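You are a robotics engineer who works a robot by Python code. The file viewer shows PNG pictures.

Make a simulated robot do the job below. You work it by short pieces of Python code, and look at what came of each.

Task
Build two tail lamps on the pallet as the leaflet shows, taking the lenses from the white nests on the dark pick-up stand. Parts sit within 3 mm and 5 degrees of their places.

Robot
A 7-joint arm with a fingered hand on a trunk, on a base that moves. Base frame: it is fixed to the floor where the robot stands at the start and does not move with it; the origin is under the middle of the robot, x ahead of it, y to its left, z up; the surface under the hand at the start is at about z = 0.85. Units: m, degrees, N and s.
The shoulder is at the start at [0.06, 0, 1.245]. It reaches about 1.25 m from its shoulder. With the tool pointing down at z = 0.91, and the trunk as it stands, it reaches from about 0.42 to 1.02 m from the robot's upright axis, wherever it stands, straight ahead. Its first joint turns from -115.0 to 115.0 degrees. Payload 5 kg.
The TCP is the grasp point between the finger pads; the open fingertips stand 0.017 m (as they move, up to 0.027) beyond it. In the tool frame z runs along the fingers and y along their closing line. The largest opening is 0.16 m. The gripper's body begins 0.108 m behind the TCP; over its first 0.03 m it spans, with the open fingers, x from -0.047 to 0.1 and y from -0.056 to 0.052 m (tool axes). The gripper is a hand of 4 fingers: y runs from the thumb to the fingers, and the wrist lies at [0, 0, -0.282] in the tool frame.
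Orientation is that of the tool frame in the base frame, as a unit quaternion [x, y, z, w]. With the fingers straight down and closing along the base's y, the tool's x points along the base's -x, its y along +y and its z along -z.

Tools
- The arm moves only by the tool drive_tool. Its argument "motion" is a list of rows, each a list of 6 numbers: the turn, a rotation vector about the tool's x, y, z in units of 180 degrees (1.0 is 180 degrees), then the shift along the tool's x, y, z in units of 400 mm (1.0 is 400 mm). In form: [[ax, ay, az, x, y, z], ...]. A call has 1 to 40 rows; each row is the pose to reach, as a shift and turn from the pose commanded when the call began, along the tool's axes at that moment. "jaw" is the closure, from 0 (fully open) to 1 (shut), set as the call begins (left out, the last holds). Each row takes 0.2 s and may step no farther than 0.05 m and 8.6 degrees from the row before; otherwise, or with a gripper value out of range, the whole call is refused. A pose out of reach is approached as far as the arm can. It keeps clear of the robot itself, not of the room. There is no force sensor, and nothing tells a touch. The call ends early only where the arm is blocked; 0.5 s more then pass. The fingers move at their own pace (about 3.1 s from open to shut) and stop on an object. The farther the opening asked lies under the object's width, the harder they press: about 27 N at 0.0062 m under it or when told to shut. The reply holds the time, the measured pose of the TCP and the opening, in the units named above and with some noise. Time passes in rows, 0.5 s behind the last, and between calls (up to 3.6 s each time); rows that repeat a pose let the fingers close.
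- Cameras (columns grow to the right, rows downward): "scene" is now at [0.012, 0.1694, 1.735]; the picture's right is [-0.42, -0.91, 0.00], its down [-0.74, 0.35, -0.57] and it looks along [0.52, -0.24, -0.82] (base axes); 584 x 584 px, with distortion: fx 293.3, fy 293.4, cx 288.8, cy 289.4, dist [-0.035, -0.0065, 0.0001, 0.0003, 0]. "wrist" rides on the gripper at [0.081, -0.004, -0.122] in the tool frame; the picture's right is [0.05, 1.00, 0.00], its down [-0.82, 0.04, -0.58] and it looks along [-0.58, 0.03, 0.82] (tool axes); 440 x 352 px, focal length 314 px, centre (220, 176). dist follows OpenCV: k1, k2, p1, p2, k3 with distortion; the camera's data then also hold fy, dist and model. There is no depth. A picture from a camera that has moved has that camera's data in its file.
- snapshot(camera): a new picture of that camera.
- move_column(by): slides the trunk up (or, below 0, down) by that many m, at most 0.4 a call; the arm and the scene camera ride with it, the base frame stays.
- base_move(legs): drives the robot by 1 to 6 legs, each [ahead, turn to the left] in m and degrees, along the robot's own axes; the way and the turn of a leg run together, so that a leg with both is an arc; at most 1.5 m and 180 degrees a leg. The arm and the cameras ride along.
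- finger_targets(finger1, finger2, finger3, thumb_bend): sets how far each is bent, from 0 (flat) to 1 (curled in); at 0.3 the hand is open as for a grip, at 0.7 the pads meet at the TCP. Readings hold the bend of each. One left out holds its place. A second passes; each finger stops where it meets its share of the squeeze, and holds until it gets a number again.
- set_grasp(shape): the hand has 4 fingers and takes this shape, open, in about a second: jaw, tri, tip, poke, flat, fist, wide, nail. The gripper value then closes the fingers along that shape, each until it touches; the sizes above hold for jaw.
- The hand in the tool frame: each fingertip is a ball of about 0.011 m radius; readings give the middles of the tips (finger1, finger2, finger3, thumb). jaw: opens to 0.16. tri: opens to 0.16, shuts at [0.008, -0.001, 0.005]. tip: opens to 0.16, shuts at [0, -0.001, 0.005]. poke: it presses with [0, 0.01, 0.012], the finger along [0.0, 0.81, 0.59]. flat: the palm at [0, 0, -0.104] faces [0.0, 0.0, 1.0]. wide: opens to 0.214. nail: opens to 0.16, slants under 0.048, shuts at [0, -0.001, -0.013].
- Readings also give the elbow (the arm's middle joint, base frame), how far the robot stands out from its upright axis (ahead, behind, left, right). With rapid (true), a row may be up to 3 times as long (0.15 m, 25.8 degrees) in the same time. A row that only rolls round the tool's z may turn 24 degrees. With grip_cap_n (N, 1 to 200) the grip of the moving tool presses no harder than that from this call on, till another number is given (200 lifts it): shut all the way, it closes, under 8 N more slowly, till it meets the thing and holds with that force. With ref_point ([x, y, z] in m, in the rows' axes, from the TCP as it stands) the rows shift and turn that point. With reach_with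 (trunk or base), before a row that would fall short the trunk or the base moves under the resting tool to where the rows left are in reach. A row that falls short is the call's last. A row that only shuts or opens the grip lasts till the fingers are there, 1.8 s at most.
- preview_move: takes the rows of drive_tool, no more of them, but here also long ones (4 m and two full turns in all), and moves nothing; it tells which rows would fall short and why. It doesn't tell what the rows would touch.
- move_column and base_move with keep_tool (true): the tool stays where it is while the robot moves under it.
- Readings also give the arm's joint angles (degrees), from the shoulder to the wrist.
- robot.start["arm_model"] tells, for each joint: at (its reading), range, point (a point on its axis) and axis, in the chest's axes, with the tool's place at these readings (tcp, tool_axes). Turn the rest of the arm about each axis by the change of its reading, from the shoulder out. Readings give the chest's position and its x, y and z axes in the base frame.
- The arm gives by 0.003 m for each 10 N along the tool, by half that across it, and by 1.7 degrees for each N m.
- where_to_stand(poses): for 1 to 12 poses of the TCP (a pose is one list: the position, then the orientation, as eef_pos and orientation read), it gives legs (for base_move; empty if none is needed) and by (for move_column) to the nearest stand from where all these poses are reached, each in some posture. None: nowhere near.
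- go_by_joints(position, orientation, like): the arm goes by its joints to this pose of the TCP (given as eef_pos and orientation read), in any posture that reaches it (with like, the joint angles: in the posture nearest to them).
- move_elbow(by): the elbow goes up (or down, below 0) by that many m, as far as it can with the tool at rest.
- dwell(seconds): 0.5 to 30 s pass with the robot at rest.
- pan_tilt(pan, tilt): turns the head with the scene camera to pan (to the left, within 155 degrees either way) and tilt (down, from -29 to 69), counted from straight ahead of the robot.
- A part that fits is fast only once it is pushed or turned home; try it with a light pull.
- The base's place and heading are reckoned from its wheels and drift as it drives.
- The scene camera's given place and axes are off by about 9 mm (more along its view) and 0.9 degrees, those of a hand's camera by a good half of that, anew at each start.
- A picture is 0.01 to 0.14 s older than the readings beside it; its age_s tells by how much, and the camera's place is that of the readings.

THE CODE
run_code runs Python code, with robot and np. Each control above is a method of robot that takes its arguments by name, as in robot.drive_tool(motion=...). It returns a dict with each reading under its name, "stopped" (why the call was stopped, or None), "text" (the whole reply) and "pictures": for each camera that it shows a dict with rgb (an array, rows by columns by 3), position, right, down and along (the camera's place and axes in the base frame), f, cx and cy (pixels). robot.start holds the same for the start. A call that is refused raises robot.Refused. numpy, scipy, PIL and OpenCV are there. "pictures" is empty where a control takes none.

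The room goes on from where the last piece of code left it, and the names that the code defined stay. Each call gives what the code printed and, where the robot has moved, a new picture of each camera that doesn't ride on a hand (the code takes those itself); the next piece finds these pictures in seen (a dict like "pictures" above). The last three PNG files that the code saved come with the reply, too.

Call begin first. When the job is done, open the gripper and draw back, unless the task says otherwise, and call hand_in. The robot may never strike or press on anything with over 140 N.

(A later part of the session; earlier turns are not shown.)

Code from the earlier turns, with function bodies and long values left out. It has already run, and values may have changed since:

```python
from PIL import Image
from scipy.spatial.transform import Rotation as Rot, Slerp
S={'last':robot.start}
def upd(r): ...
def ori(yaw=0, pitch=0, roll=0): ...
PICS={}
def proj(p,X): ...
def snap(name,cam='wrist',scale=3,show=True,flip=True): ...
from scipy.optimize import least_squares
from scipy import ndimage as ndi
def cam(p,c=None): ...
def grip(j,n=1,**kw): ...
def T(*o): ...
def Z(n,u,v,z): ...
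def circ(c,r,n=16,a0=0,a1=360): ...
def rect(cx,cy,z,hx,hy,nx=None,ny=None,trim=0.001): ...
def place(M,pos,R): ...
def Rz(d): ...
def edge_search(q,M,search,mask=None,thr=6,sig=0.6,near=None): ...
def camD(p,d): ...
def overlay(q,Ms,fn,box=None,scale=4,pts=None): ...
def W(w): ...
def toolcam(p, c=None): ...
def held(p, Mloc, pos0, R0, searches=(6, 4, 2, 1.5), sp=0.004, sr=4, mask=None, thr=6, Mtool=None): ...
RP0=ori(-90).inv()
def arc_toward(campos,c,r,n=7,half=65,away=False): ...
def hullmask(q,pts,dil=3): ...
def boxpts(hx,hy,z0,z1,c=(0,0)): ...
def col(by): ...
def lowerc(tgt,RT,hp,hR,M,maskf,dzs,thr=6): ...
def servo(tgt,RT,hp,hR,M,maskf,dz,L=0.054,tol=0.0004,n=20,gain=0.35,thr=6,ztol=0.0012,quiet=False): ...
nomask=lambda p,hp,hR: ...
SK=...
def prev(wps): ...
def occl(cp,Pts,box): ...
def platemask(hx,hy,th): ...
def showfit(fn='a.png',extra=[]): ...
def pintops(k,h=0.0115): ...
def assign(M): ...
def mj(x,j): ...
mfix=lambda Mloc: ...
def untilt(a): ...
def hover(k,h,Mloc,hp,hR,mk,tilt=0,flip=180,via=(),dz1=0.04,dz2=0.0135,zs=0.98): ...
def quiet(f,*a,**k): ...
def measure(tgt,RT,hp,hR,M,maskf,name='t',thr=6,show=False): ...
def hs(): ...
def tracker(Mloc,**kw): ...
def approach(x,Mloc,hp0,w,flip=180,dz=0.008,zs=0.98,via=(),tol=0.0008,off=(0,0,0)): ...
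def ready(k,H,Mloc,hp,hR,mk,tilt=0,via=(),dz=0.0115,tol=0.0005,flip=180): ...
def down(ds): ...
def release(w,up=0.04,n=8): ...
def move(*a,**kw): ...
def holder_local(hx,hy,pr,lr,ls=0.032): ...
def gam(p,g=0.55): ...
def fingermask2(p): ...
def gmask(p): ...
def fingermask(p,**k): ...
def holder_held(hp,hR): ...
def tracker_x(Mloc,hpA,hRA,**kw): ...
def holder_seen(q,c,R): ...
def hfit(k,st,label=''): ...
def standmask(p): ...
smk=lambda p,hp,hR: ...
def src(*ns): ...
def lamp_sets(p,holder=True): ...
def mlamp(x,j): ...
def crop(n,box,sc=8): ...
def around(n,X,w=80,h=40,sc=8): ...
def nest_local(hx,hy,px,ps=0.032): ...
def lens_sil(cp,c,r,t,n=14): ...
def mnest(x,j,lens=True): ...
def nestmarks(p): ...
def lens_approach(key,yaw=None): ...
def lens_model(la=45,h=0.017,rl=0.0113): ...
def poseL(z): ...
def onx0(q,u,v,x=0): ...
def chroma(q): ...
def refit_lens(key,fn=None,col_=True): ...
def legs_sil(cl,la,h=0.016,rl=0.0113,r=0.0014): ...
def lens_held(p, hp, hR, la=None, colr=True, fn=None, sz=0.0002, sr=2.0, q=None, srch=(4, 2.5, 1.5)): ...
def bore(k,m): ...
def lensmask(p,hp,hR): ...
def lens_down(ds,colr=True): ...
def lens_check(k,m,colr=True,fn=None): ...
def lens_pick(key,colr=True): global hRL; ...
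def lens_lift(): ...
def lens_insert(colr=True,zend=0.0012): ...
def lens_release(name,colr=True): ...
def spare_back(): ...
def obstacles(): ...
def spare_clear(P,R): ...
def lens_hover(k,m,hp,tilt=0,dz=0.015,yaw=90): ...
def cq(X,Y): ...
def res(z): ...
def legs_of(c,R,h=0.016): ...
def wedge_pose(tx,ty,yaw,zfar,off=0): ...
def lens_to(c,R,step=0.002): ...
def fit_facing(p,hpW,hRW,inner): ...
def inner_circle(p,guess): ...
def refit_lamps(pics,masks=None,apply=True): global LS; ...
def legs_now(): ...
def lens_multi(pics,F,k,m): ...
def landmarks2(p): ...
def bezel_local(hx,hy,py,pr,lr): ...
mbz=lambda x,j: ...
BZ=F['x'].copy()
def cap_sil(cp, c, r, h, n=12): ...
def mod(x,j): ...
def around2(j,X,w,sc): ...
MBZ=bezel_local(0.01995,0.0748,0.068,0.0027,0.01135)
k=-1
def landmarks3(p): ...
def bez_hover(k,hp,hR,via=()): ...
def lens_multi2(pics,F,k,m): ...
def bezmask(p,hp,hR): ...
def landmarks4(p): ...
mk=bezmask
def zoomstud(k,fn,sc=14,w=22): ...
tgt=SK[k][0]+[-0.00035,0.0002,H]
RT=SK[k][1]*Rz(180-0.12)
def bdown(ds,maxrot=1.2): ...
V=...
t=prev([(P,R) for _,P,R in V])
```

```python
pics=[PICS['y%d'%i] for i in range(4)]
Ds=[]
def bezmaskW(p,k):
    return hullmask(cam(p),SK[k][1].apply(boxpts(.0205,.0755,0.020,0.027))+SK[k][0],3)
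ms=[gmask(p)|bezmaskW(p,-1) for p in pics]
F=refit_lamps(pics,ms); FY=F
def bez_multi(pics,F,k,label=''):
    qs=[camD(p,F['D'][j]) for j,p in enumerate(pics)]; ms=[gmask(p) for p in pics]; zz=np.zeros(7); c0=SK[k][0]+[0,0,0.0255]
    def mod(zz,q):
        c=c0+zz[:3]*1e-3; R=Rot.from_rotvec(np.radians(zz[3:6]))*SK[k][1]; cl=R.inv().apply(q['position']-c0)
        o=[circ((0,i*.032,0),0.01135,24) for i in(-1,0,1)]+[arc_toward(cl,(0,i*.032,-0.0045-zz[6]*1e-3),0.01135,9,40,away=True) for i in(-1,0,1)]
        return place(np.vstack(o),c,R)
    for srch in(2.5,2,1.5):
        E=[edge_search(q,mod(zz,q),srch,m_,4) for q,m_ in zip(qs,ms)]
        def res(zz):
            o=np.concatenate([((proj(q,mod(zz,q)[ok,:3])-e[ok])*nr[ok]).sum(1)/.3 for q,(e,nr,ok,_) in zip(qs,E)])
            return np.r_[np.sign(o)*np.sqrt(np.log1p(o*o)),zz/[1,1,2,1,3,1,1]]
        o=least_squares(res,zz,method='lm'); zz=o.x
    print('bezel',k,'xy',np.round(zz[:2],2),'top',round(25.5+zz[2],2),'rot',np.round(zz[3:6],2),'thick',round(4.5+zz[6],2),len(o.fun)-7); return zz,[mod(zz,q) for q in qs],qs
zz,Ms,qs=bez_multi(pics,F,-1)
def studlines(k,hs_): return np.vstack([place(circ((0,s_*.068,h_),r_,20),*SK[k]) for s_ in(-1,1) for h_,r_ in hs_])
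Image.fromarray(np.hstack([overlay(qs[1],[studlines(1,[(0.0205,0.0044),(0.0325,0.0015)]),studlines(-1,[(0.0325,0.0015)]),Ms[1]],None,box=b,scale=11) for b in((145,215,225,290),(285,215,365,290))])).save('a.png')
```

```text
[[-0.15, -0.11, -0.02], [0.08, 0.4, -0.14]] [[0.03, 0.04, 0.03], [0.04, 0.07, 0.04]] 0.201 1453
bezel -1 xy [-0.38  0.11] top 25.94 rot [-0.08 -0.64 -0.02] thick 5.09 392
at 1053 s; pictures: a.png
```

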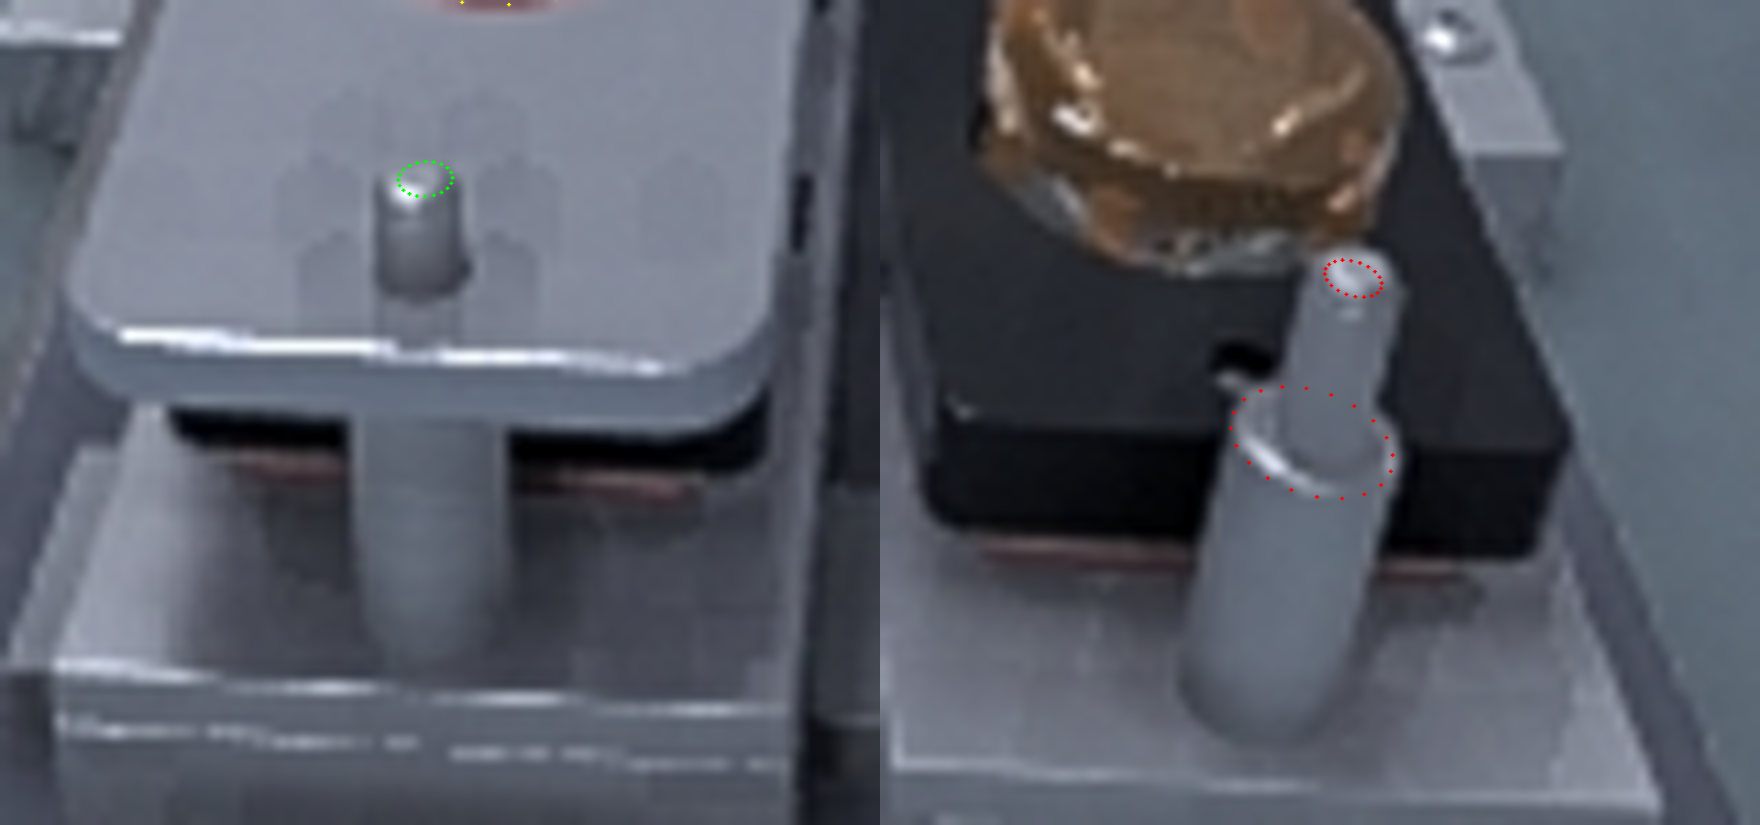

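```python
S['bez']={-1:0.0259}; H=0.0259
RBz=Rz(BZ[3]); L=lambda X: np.round(RBz.inv().apply(X-BZ[:3])*1e3,1)
print('north rail top inner',L(Z('b2',352,500,0.8585)),L(Z('b2',812,592,0.8585)))
print('south rail top inner',L(Z('b2',200,793,0.8585)),L(Z('b2',755,935,0.8585)))
print('east plate',T(('b0',547,680),('b2',812,608)),T(('b0',535,646),('b2',847,596)),T(('b0',697,692),('b2',804,758)))
print('east plate inner',L(Z('b2',812,608,0.853)),L(Z('b2',755,935,0.853)),'screw',L(Z('b2',804,758,0.855)))
```

```text
north rail top inner [-88.2  61.5  -5. ] [47.2 37.4 -5. ]
south rail top inner [-103.4  -28.3   -5. ] [ 31.7 -52.9  -5. ]
east plate (array([ 0.5662, -0.3866,  0.8534]), [[0.5, 0.8], [0.7, -0.7]]) (array([ 0.5756, -0.3804,  0.8539]), [[0.2, 0.3], [0.3, -0.3]]) (array([ 0.5707, -0.4309,  0.8555]), [[0.2, 0.2], [0.2, -0.2]])
east plate inner [ 47.9  35.4 -10.5] [ 32.1 -51.8 -10.5] screw [44.2 -9.5 -8.5]
at 1053 s; pictures: none, as the robot has not moved
```

```python
move([0.52,-0.2,1.02],ori(10),step=0.03)
move([0.53,-0.33,1.02],ori(60),step=0.03)
r=upd(robot.set_grasp(shape='jaw'))
hp0=np.array([0.004,-0.001,0.008]); S['track']=None
RB,MB=approach(BZ[:4],MBZ,hp0,0.050,dz=0.008,zs=0.97,tol=0.0008)
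print(S['last']['fingertips']); showfit()
```

```text
t=1054.5 pos=[0.5187, -0.2, 1.0209] yaw/pitch/roll=[10.0, 0.1, 0.1] w=0.1599 stopped=None j=[-24.9, 38.8, -59.4, 127.6, -127.9, -43.3, 9.2] err mm [-1.3  0.   0.9]
t=1056.3 pos=[0.5314, -0.3286, 1.0211] yaw/pitch/roll=[60.3, 0.1, -0.1] w=0.1599 stopped=None j=[-2.1, 38.5, -47.1, 116.8, -138.0, -43.2, -41.6] err mm [1.4 1.4 1.1]
t=1059.8 pos=[0.5236, -0.4267, 0.8999] yaw/pitch/roll=[100.0, -0.1, -0.1] w=0.0501 stopped=None j=[20.2, 48.6, -29.1, 108.4, -139.1, -33.8, -86.1] err mm [-0.4 -1.7 -1.6]
 servo 0 [-0.57 -2.82 30.21] [-0.15 -0.17 -0.01] end 2.88 0.13 177
 servo 2 [ 0.11 -0.17 20.07] [-0.17 -0.1  -0.01] end 0.2 0.12 173
 servo 0 [ 0.11 -0.17 20.07] [-0.17 -0.1  -0.01] end 0.21 0.12 173
 servo 1 [-0.4   0.33  8.9 ] [-0.13 -0.05  0.02] end 0.53 0.12 171
[[0.0299, 0.0344, 0.0063], [-0.0005, 0.0351, 0.0063], [-0.0302, 0.0354, 0.0055], [0.0005, -0.0377, 0.0041]]
at 1062 s; pictures: scene, a.png
```

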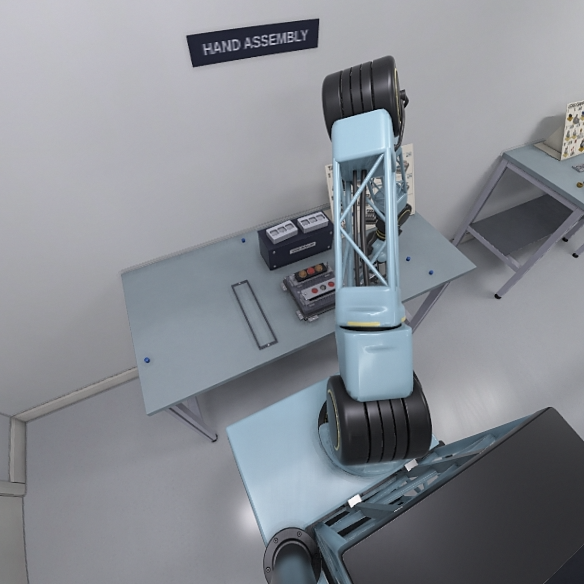

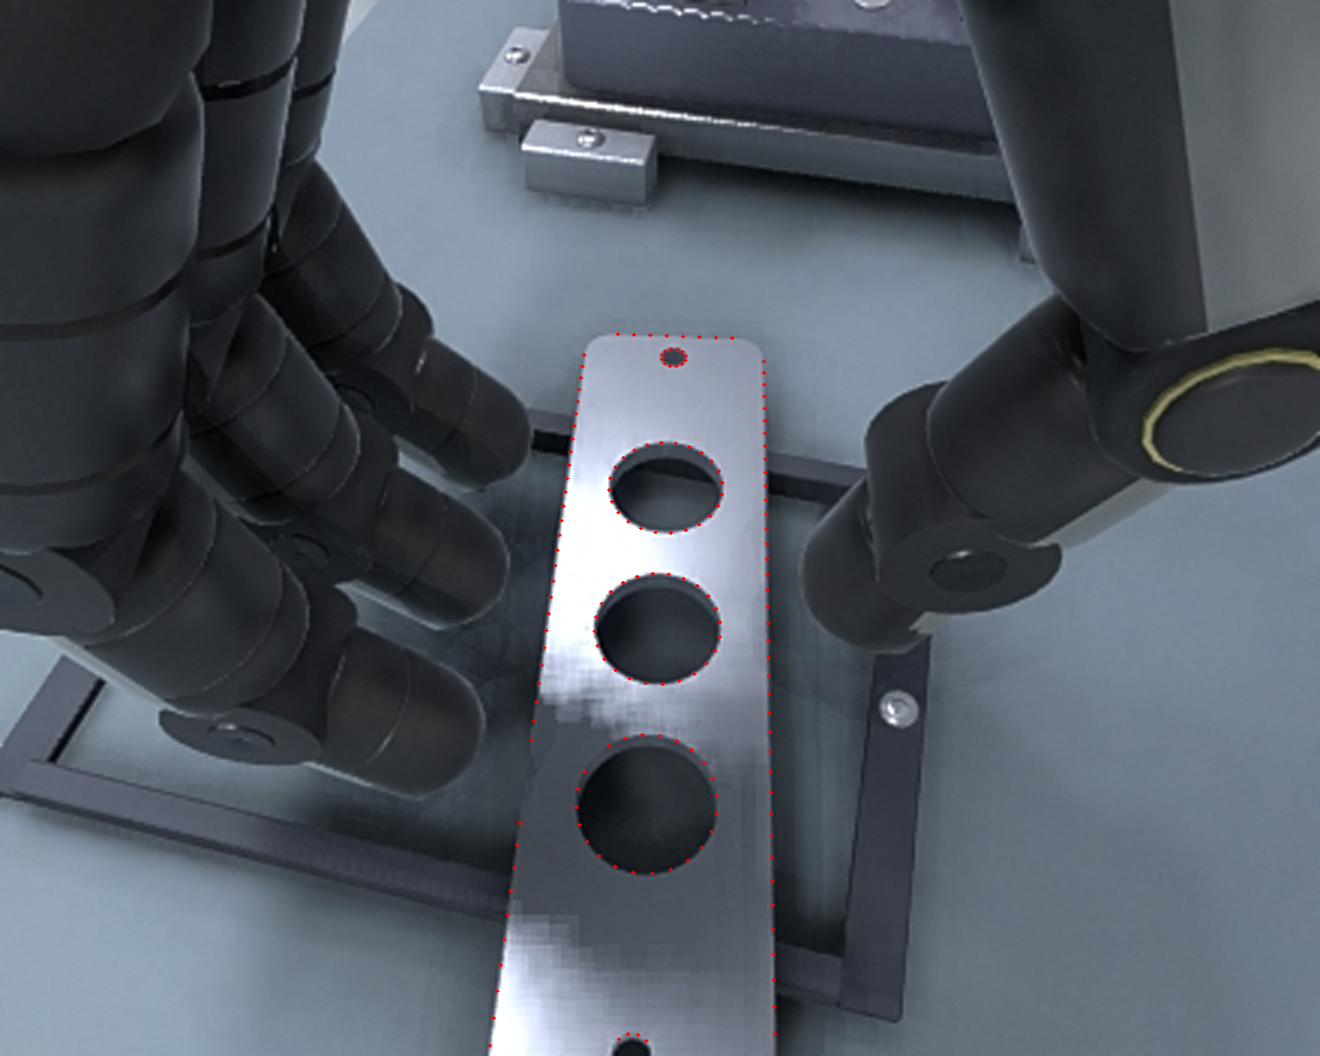

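```python
hp0=np.array([0.001,-0.001,0.008])
ok,e,a=servo(BZ[:3],RB,hp0,RP0,MB,nomask,0.005,L=0.068,tol=0.0006,quiet=True)
for d in(-0.002,-0.0015,-0.001,-0.001):
    e,a=lowerc(BZ[:3],RB,hp0,RP0,MB,nomask,[d]); S['col']+=d
    if e[2]<-0.0003: break
print(S['last']['fingertips']); showfit()
```

```text
servo 0 [-0.92  3.29  8.87] [-0.12 -0.05  0.02] end 3.42 0.12 171
 servo 2 [0.24 0.46 5.72] [-0.14 -0.06  0.03] end 0.54 0.13 179
 col -2.0 [0.48 0.29 2.97] [-0.15 -0.07  0.01] 0.12 181 0.0511 None
 col -1.5 [0.48 0.23 1.72] [-0.07 -0.05  0.01] 0.13 182 0.0511 None
 col -1.0 [0.35 0.27 0.6 ] [-0.07 -0.    0.03] 0.13 183 0.0511 None
 col -1.0 [0.34 0.31 0.6 ] [-0.05 -0.03  0.05] 0.12 182 0.0511 None
[[0.0299, 0.0344, 0.0063], [-0.0005, 0.0351, 0.0063], [-0.0302, 0.0354, 0.0055], [0.0005, -0.0377, 0.0041]]
at 1065 s; pictures: scene, a.png
```

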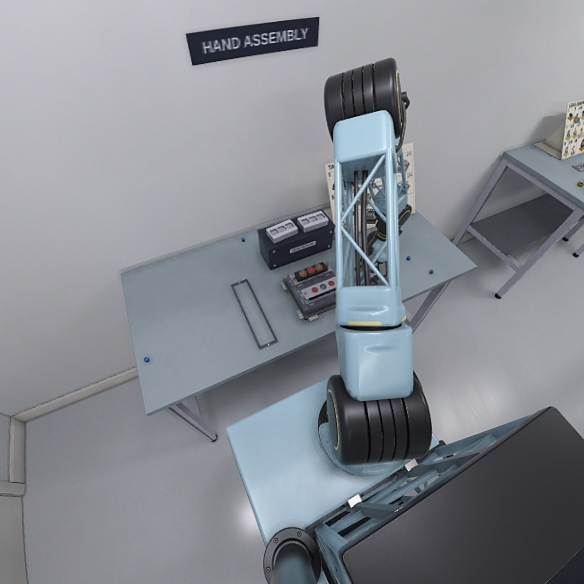

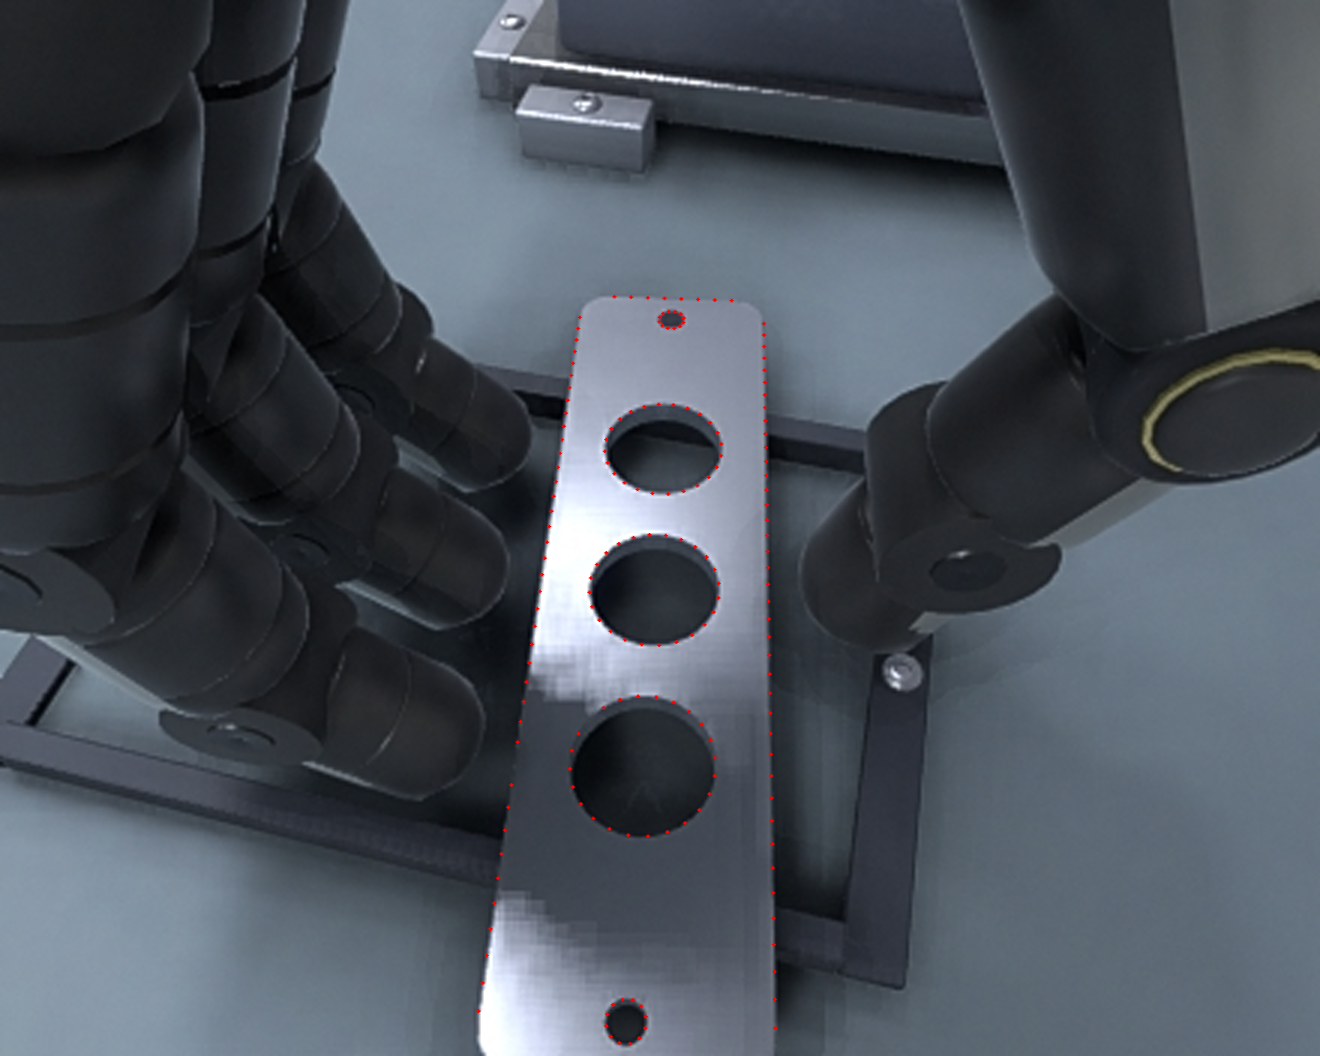

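```python
col(0.001); S['col']+=0.001
r=grip(W(0.041),4,grip_cap_n=7); print(r['width'],r['fingertips'])
e,a,F=measure(BZ[:3],RB,hp0,RP0,MB,nomask); print(np.round(e*1e3,2),np.round(np.degrees(a),2))
for d in(-0.001,-0.001):
    e,a=lowerc(BZ[:3],RB,hp0,RP0,MB,nomask,[d]); S['col']+=d
showfit()
```

```text
0.0417 [[0.0308, 0.0309, 0.0068], [0.0, 0.0312, 0.0057], [-0.0305, 0.0313, 0.0061], [0.0002, -0.0325, 0.004]]
[1.36 0.33 0.25] [-0.07  0.   -0.18]
 col -1.0 [1.36 0.32 0.27] [-0.07  0.   -0.18] 0.11 161 0.0417 None
 col -1.0 [ 0.94  0.36 -1.21] [-0.08 -0.13 -0.21] 0.1 162 0.0416 None
at 1069 s; pictures: scene, a.png
```

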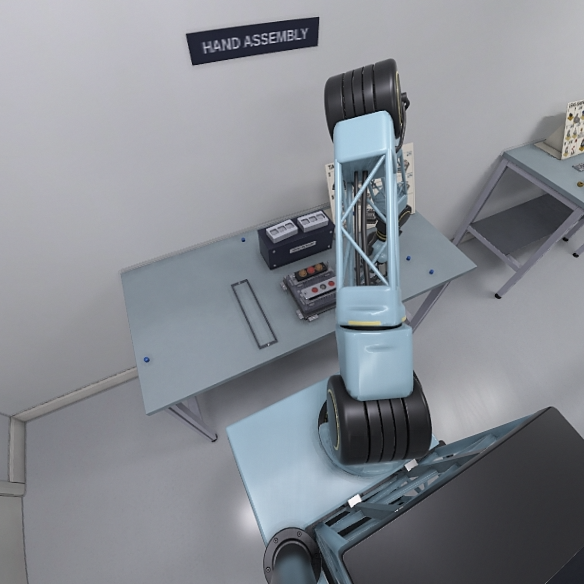

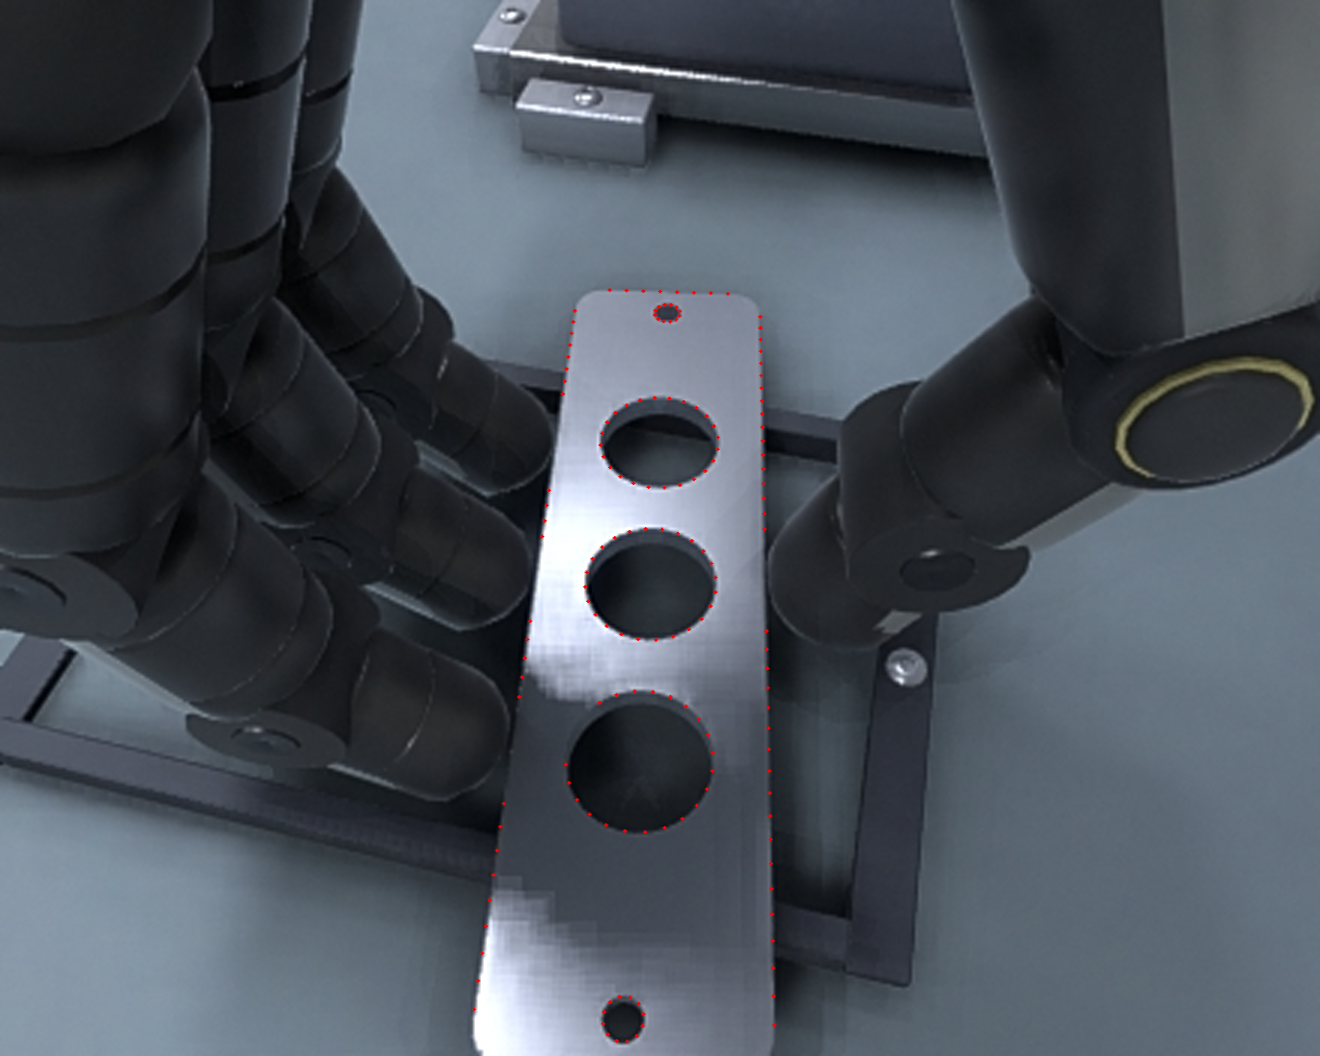

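```python
r=grip(1.0,4,grip_cap_n=8); print(r['width'],r['fingertips'])
p=snap('t',show=False); hp,hR=held(p,MBZ,np.array([0.0012,0,0.0068]),RP0,thr=5)
col(-S['col']); S['col']=0
p=snap('t',show=False); hp,hR=held(p,MBZ,hp,hR,thr=5); print(S['last']['width'])
move(S['cmd'][0]+[0,0,0.015],step=0.004,hold=3,verbose=False)
p=snap('t',show=False); hp,hR=held(p,MBZ,hp,hR,thr=5); print(S['last']['width'],S['last']['fingertips'])
overlay(toolcam(p),[place(MBZ,hp,hR)],'a.png',box=(0,0,440,352),scale=3)
```

```text
0.0369 [[0.0297, 0.0295, 0.0055], [-0.0003, 0.0283, 0.0063], [-0.0299, 0.0281, 0.0057], [0.0002, -0.031, 0.004]]
held pos [ 1.18 -0.69  6.65] rot [-0.2  -0.17  0.52] sd [0.06 0.02 0.12] [0.39 0.08 0.03] rms 0.101 156 / 192
held pos [ 1.19 -0.74  6.75] rot [-0.6  -0.11  0.49] sd [0.06 0.02 0.12] [0.41 0.08 0.03] rms 0.12 157 / 192
0.0369
held pos [ 1.1  -0.73  6.89] rot [-0.89 -0.18  0.45] sd [0.07 0.03 0.12] [0.42 0.08 0.03] rms 0.166 152 / 192
0.0369 [[0.0297, 0.0295, 0.0055], [-0.0003, 0.0283, 0.0063], [-0.0299, 0.0281, 0.0057], [0.0002, -0.031, 0.004]]
at 1072 s; pictures: scene, a.png
```

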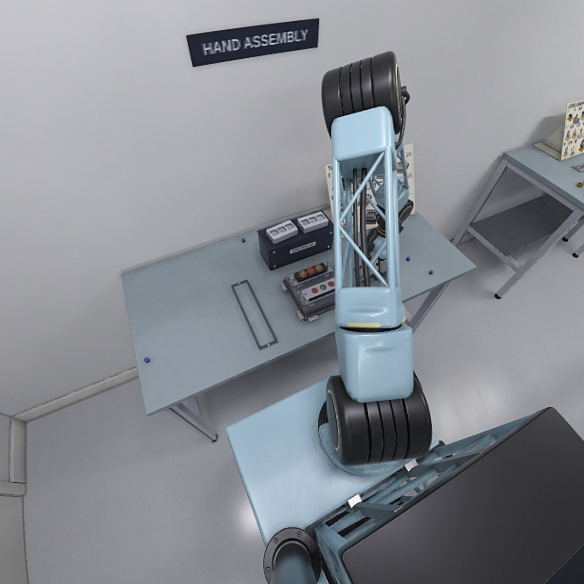

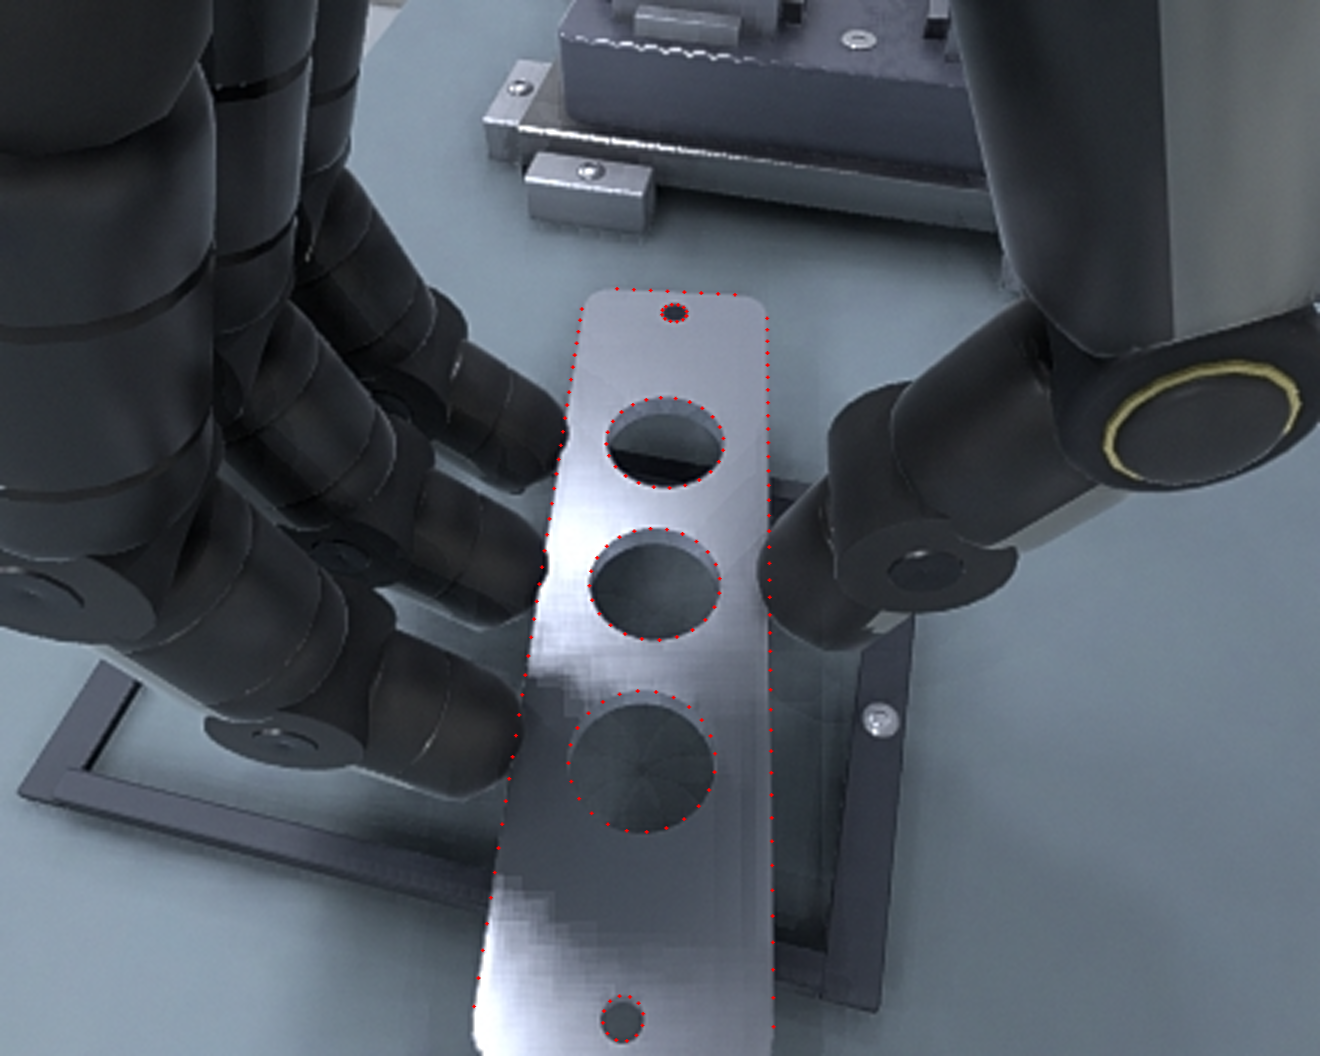

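```python
k=1; S['only']=None
pmB=platemask(.0205,.0755,0.005)
def bezmask(p,hp,hR):
    q=toolcam(p); m=pmB(p,hp,hR)
    for y,r in[(i*.032,0.0113) for i in(-1,0,1)]:
        h=[hullmask(q,hR.apply(circ((0,y,z_),r,24)[:,:3])+hp,0) for z_ in(0,-0.005)]
        m&=~ndi.binary_erosion(h[0]&h[1],iterations=2)
    return m
mk=bezmask
BK={-1:(SK[-1][0]+[zz[0]*1e-3,zz[1]*1e-3,0.02594],SK[-1][1]*Rz(zz[5]))}
_lm4=landmarks4
def landmarks4(p):
    cp=cam(p)['position']; M=_lm4(p); o=[]
    for k_,(c,R) in BK.items():
        M=M[~occl(cp,M[:,:3],(c-[0,0,.0025],R,(.021,.076,.003)))|(M[:,2]>c[2])]
        o.append(place(np.vstack([rect(0,0,0,0.01995,0.0748,8,40,0.007)]+[circ((0,i*.032,0),0.01135,24) for i in(-1,0,1)]),c,R))
    return np.vstack([M]+o)
move(np.r_[S['cmd'][0][:2],0.99],step=0.012)
p=snap('t',show=False); hp,hR=held(p,MBZ,hp,hR,thr=5)
hRlev=Rot.from_rotvec([0,*(hR*RP0.inv()).as_rotvec()[1:]])*RP0
tgt,RT=bez_hover(k,hp,hRlev)
S['held']=(hp,hR); S['track']=tracker(MBZ,thr=5)
e,a,F=measure(tgt,RT,hp,hR,landmarks4,mk); print(np.round(e*1e3,2),np.round(np.degrees(a),2),F['rms'],F['n'],hs())
showfit()
```

```text
t=1074.3 pos=[0.5238, -0.4245, 0.9894] yaw/pitch/roll=[100.0, 0.1, 0.4] w=0.0369 stopped=None j=[15.2, 41.6, -35.6, 108.6, -144.5, -41.5, -81.4] err mm [-0.9  1.8 -0.6]
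held pos [ 1.45 -0.76  6.51] rot [-1.27 -0.18  0.5 ] sd [0.06 0.02 0.13] [0.41 0.09 0.03] rms 0.16 154 / 192
t=1078.5 pos=[0.585, -0.1898, 0.9756] yaw/pitch/roll=[90.3, -0.2, -0.2] w=0.0369 stopped=None j=[-10.1, 38.1, -36.7, 119.8, -139.8, -34.6, -55.3] err mm [ 0.1 -0.8 -0.2]
[-0.   -1.07 32.51] [-0.04  1.07  0.19] 0.21288125927023446 117 held [ 1.22 -0.77  6.74] [-1.14 -0.21  0.51]
at 1078 s; pictures: scene, a.png
```

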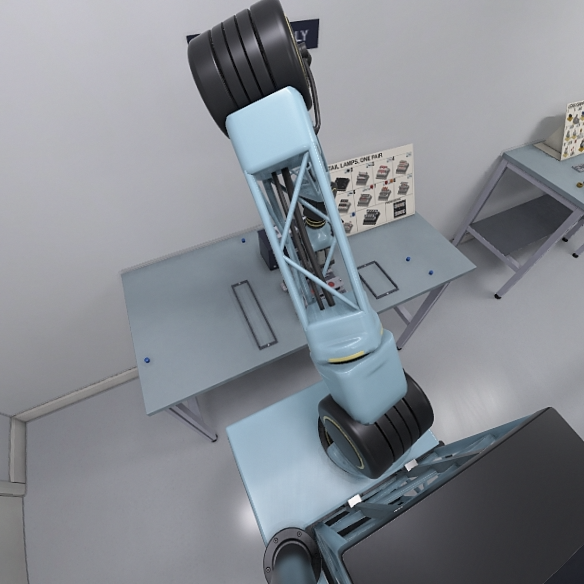

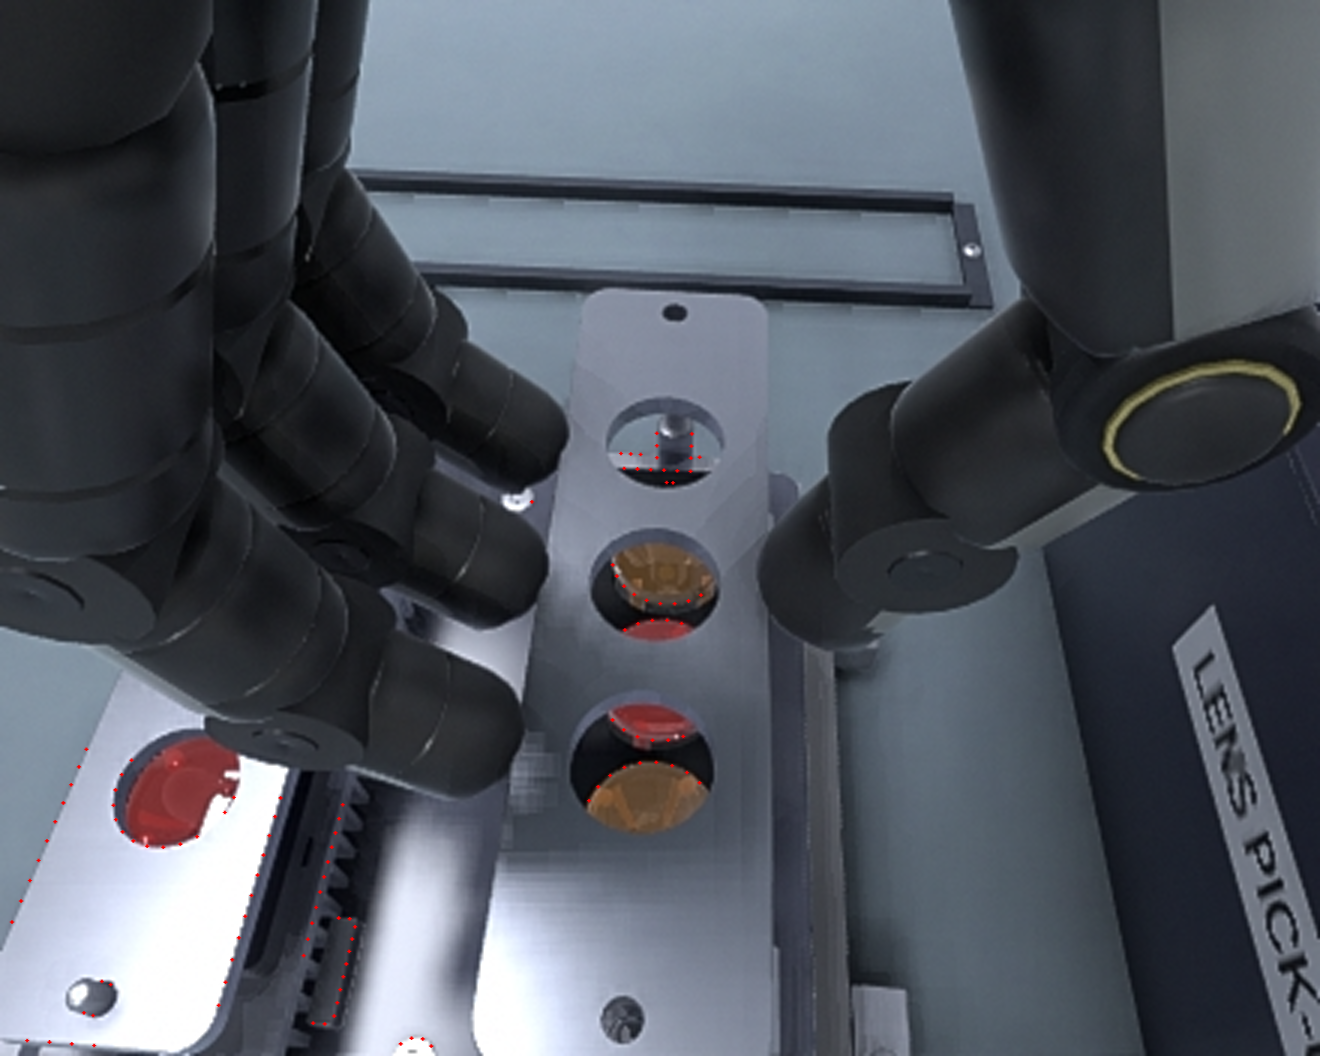

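```python
ok,e,a=servo(tgt,RT,hp,hR,landmarks4,mk,0.023,L=0.068,tol=0.0008,quiet=True); showfit('c.png')
ok,e,a=servo(tgt,RT,hp,hR,landmarks4,mk,0.014,L=0.068,tol=0.0004,n=30,gain=0.3,ztol=0.0008,quiet=True); print(ok,hs())
showfit(); zoomstud(k,'b.png',w=20)
```

```text
servo 0 [ 2.000e-02 -1.070e+00  3.247e+01] [-0.02  1.11  0.19] end 1.1 0.22 119
 servo 9 [-0.68 -0.15 23.27] [-0.18  1.13 -0.  ] end 0.69 0.21 117
 servo 0 [-0.67 -0.13 23.22] [-0.15  1.17  0.01] end 0.7 0.21 119
 servo 15 [ 0.03 -0.28 14.14] [ 0.57  0.56 -0.05] end 0.29 0.2 105
True held [ 1.28 -0.58  7.1 ] [-0.72 -0.66  0.9 ]
at 1089 s; pictures: scene, c.png, a.png, b.png
```

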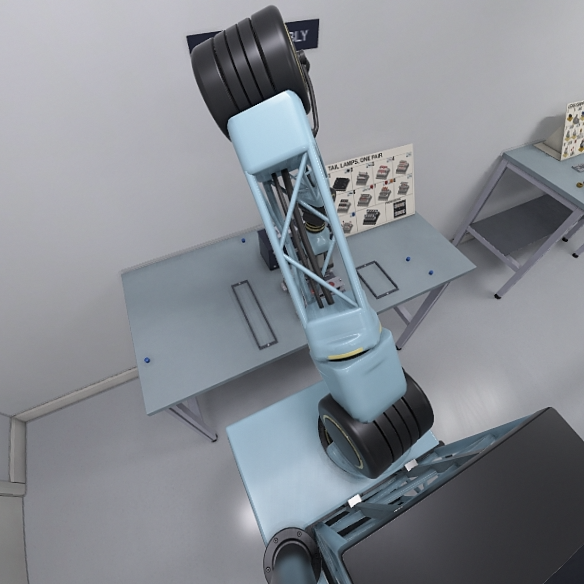

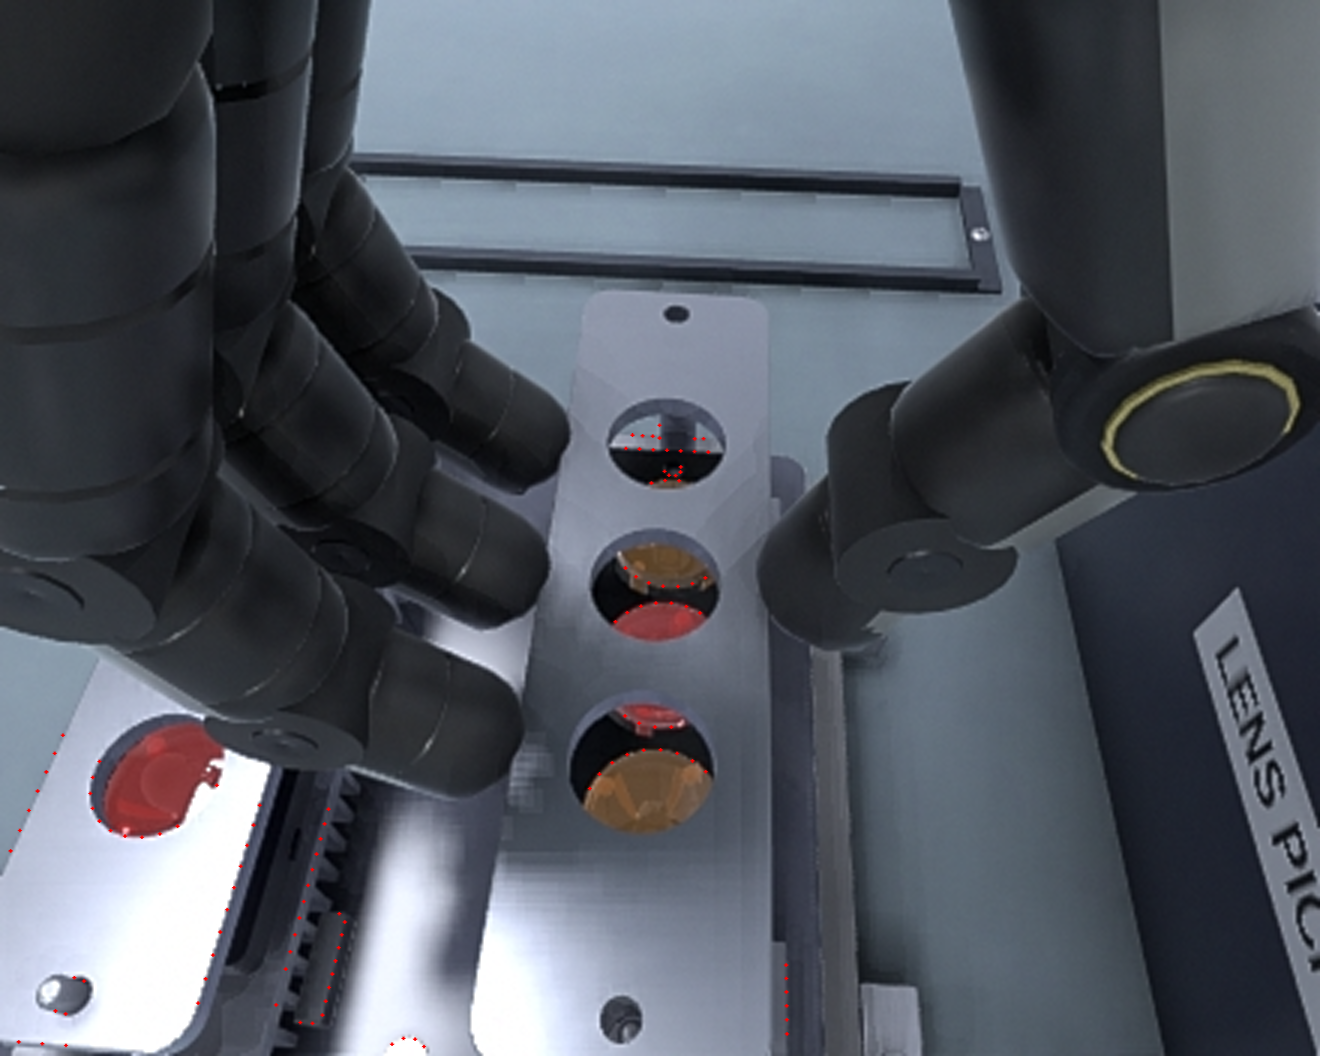

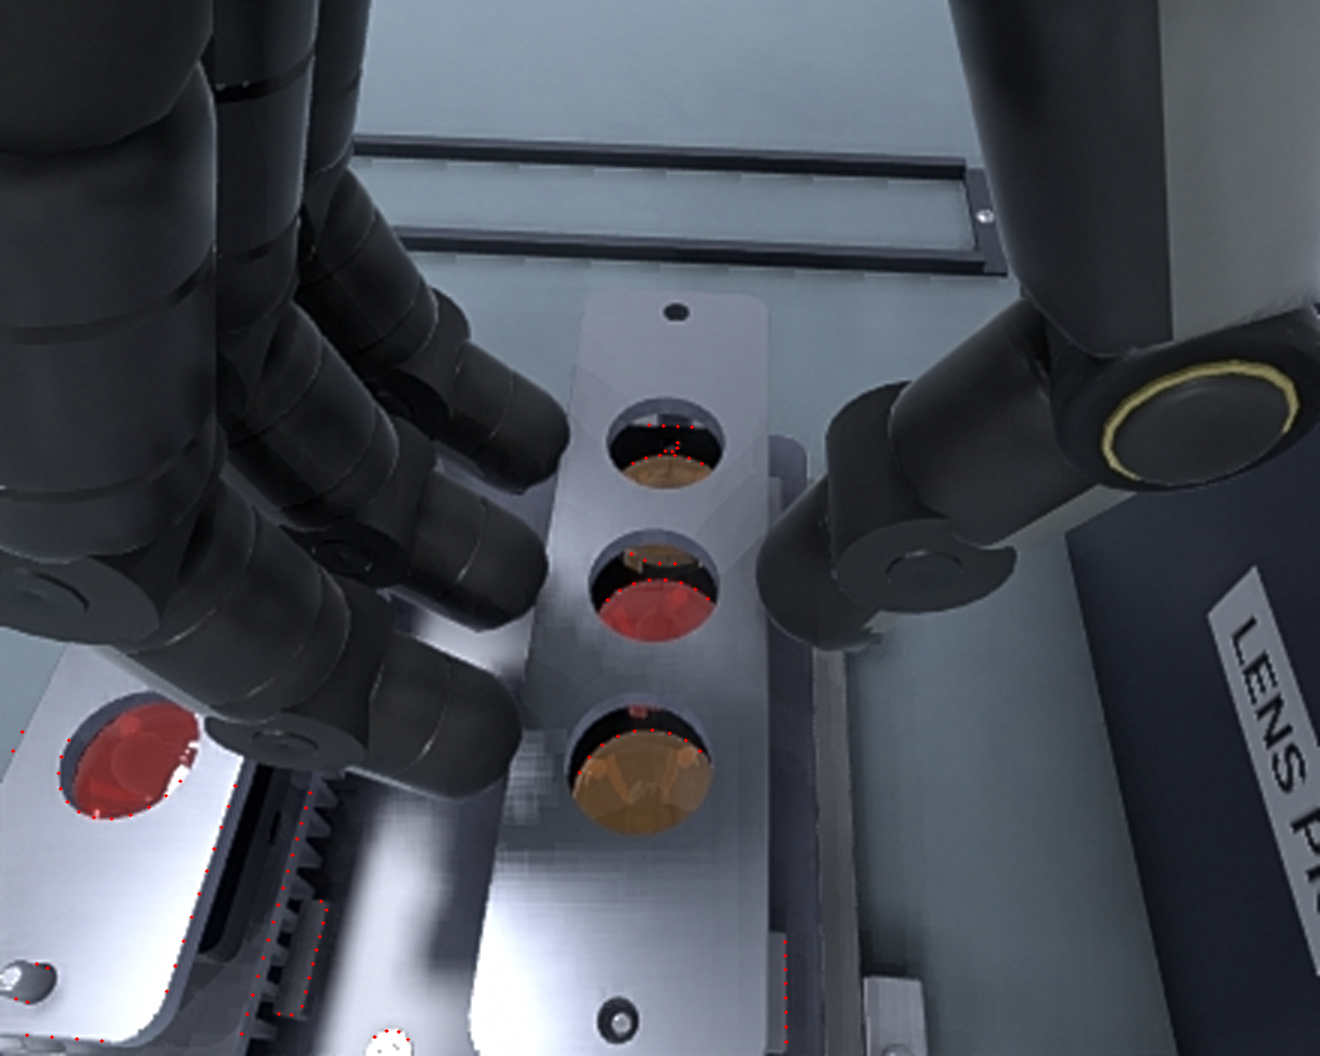

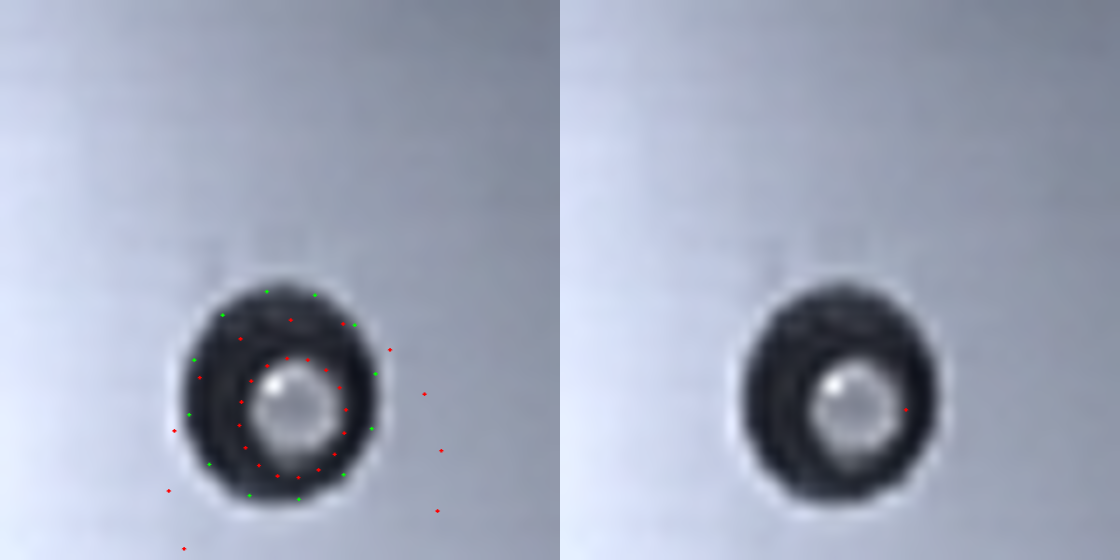

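```python
e=bdown([-0.0015]*4); showfit(); zoomstud(k,'b.png',w=20)
```

```text
col -1.5 [ 0.28 -0.06 12.72] [ 0.52  0.81 -0.19] 0.18 101 0.0356 None
    held [ 1.3  -0.59  7.08] [-0.83 -0.66  0.91]
 col -1.5 [3.000e-01 1.000e-02 1.142e+01] [ 0.52  0.64 -0.17] 0.18 97 0.0356 None
    held [ 1.3  -0.6   7.07] [-0.7  -0.66  0.91]
 col -1.5 [ 0.51  0.14 10.02] [ 0.53  0.62 -0.11] 0.13 94 0.0356 None
    held [ 1.28 -0.59  7.11] [-0.66 -0.69  0.91]
 col -1.5 [0.56 0.26 8.05] [ 0.58  0.66 -0.01] 0.17 91 0.0356 None
    held [ 1.29 -0.55  7.13] [-0.67 -0.71  0.81]
at 1092 s; pictures: scene, a.png, b.png
```

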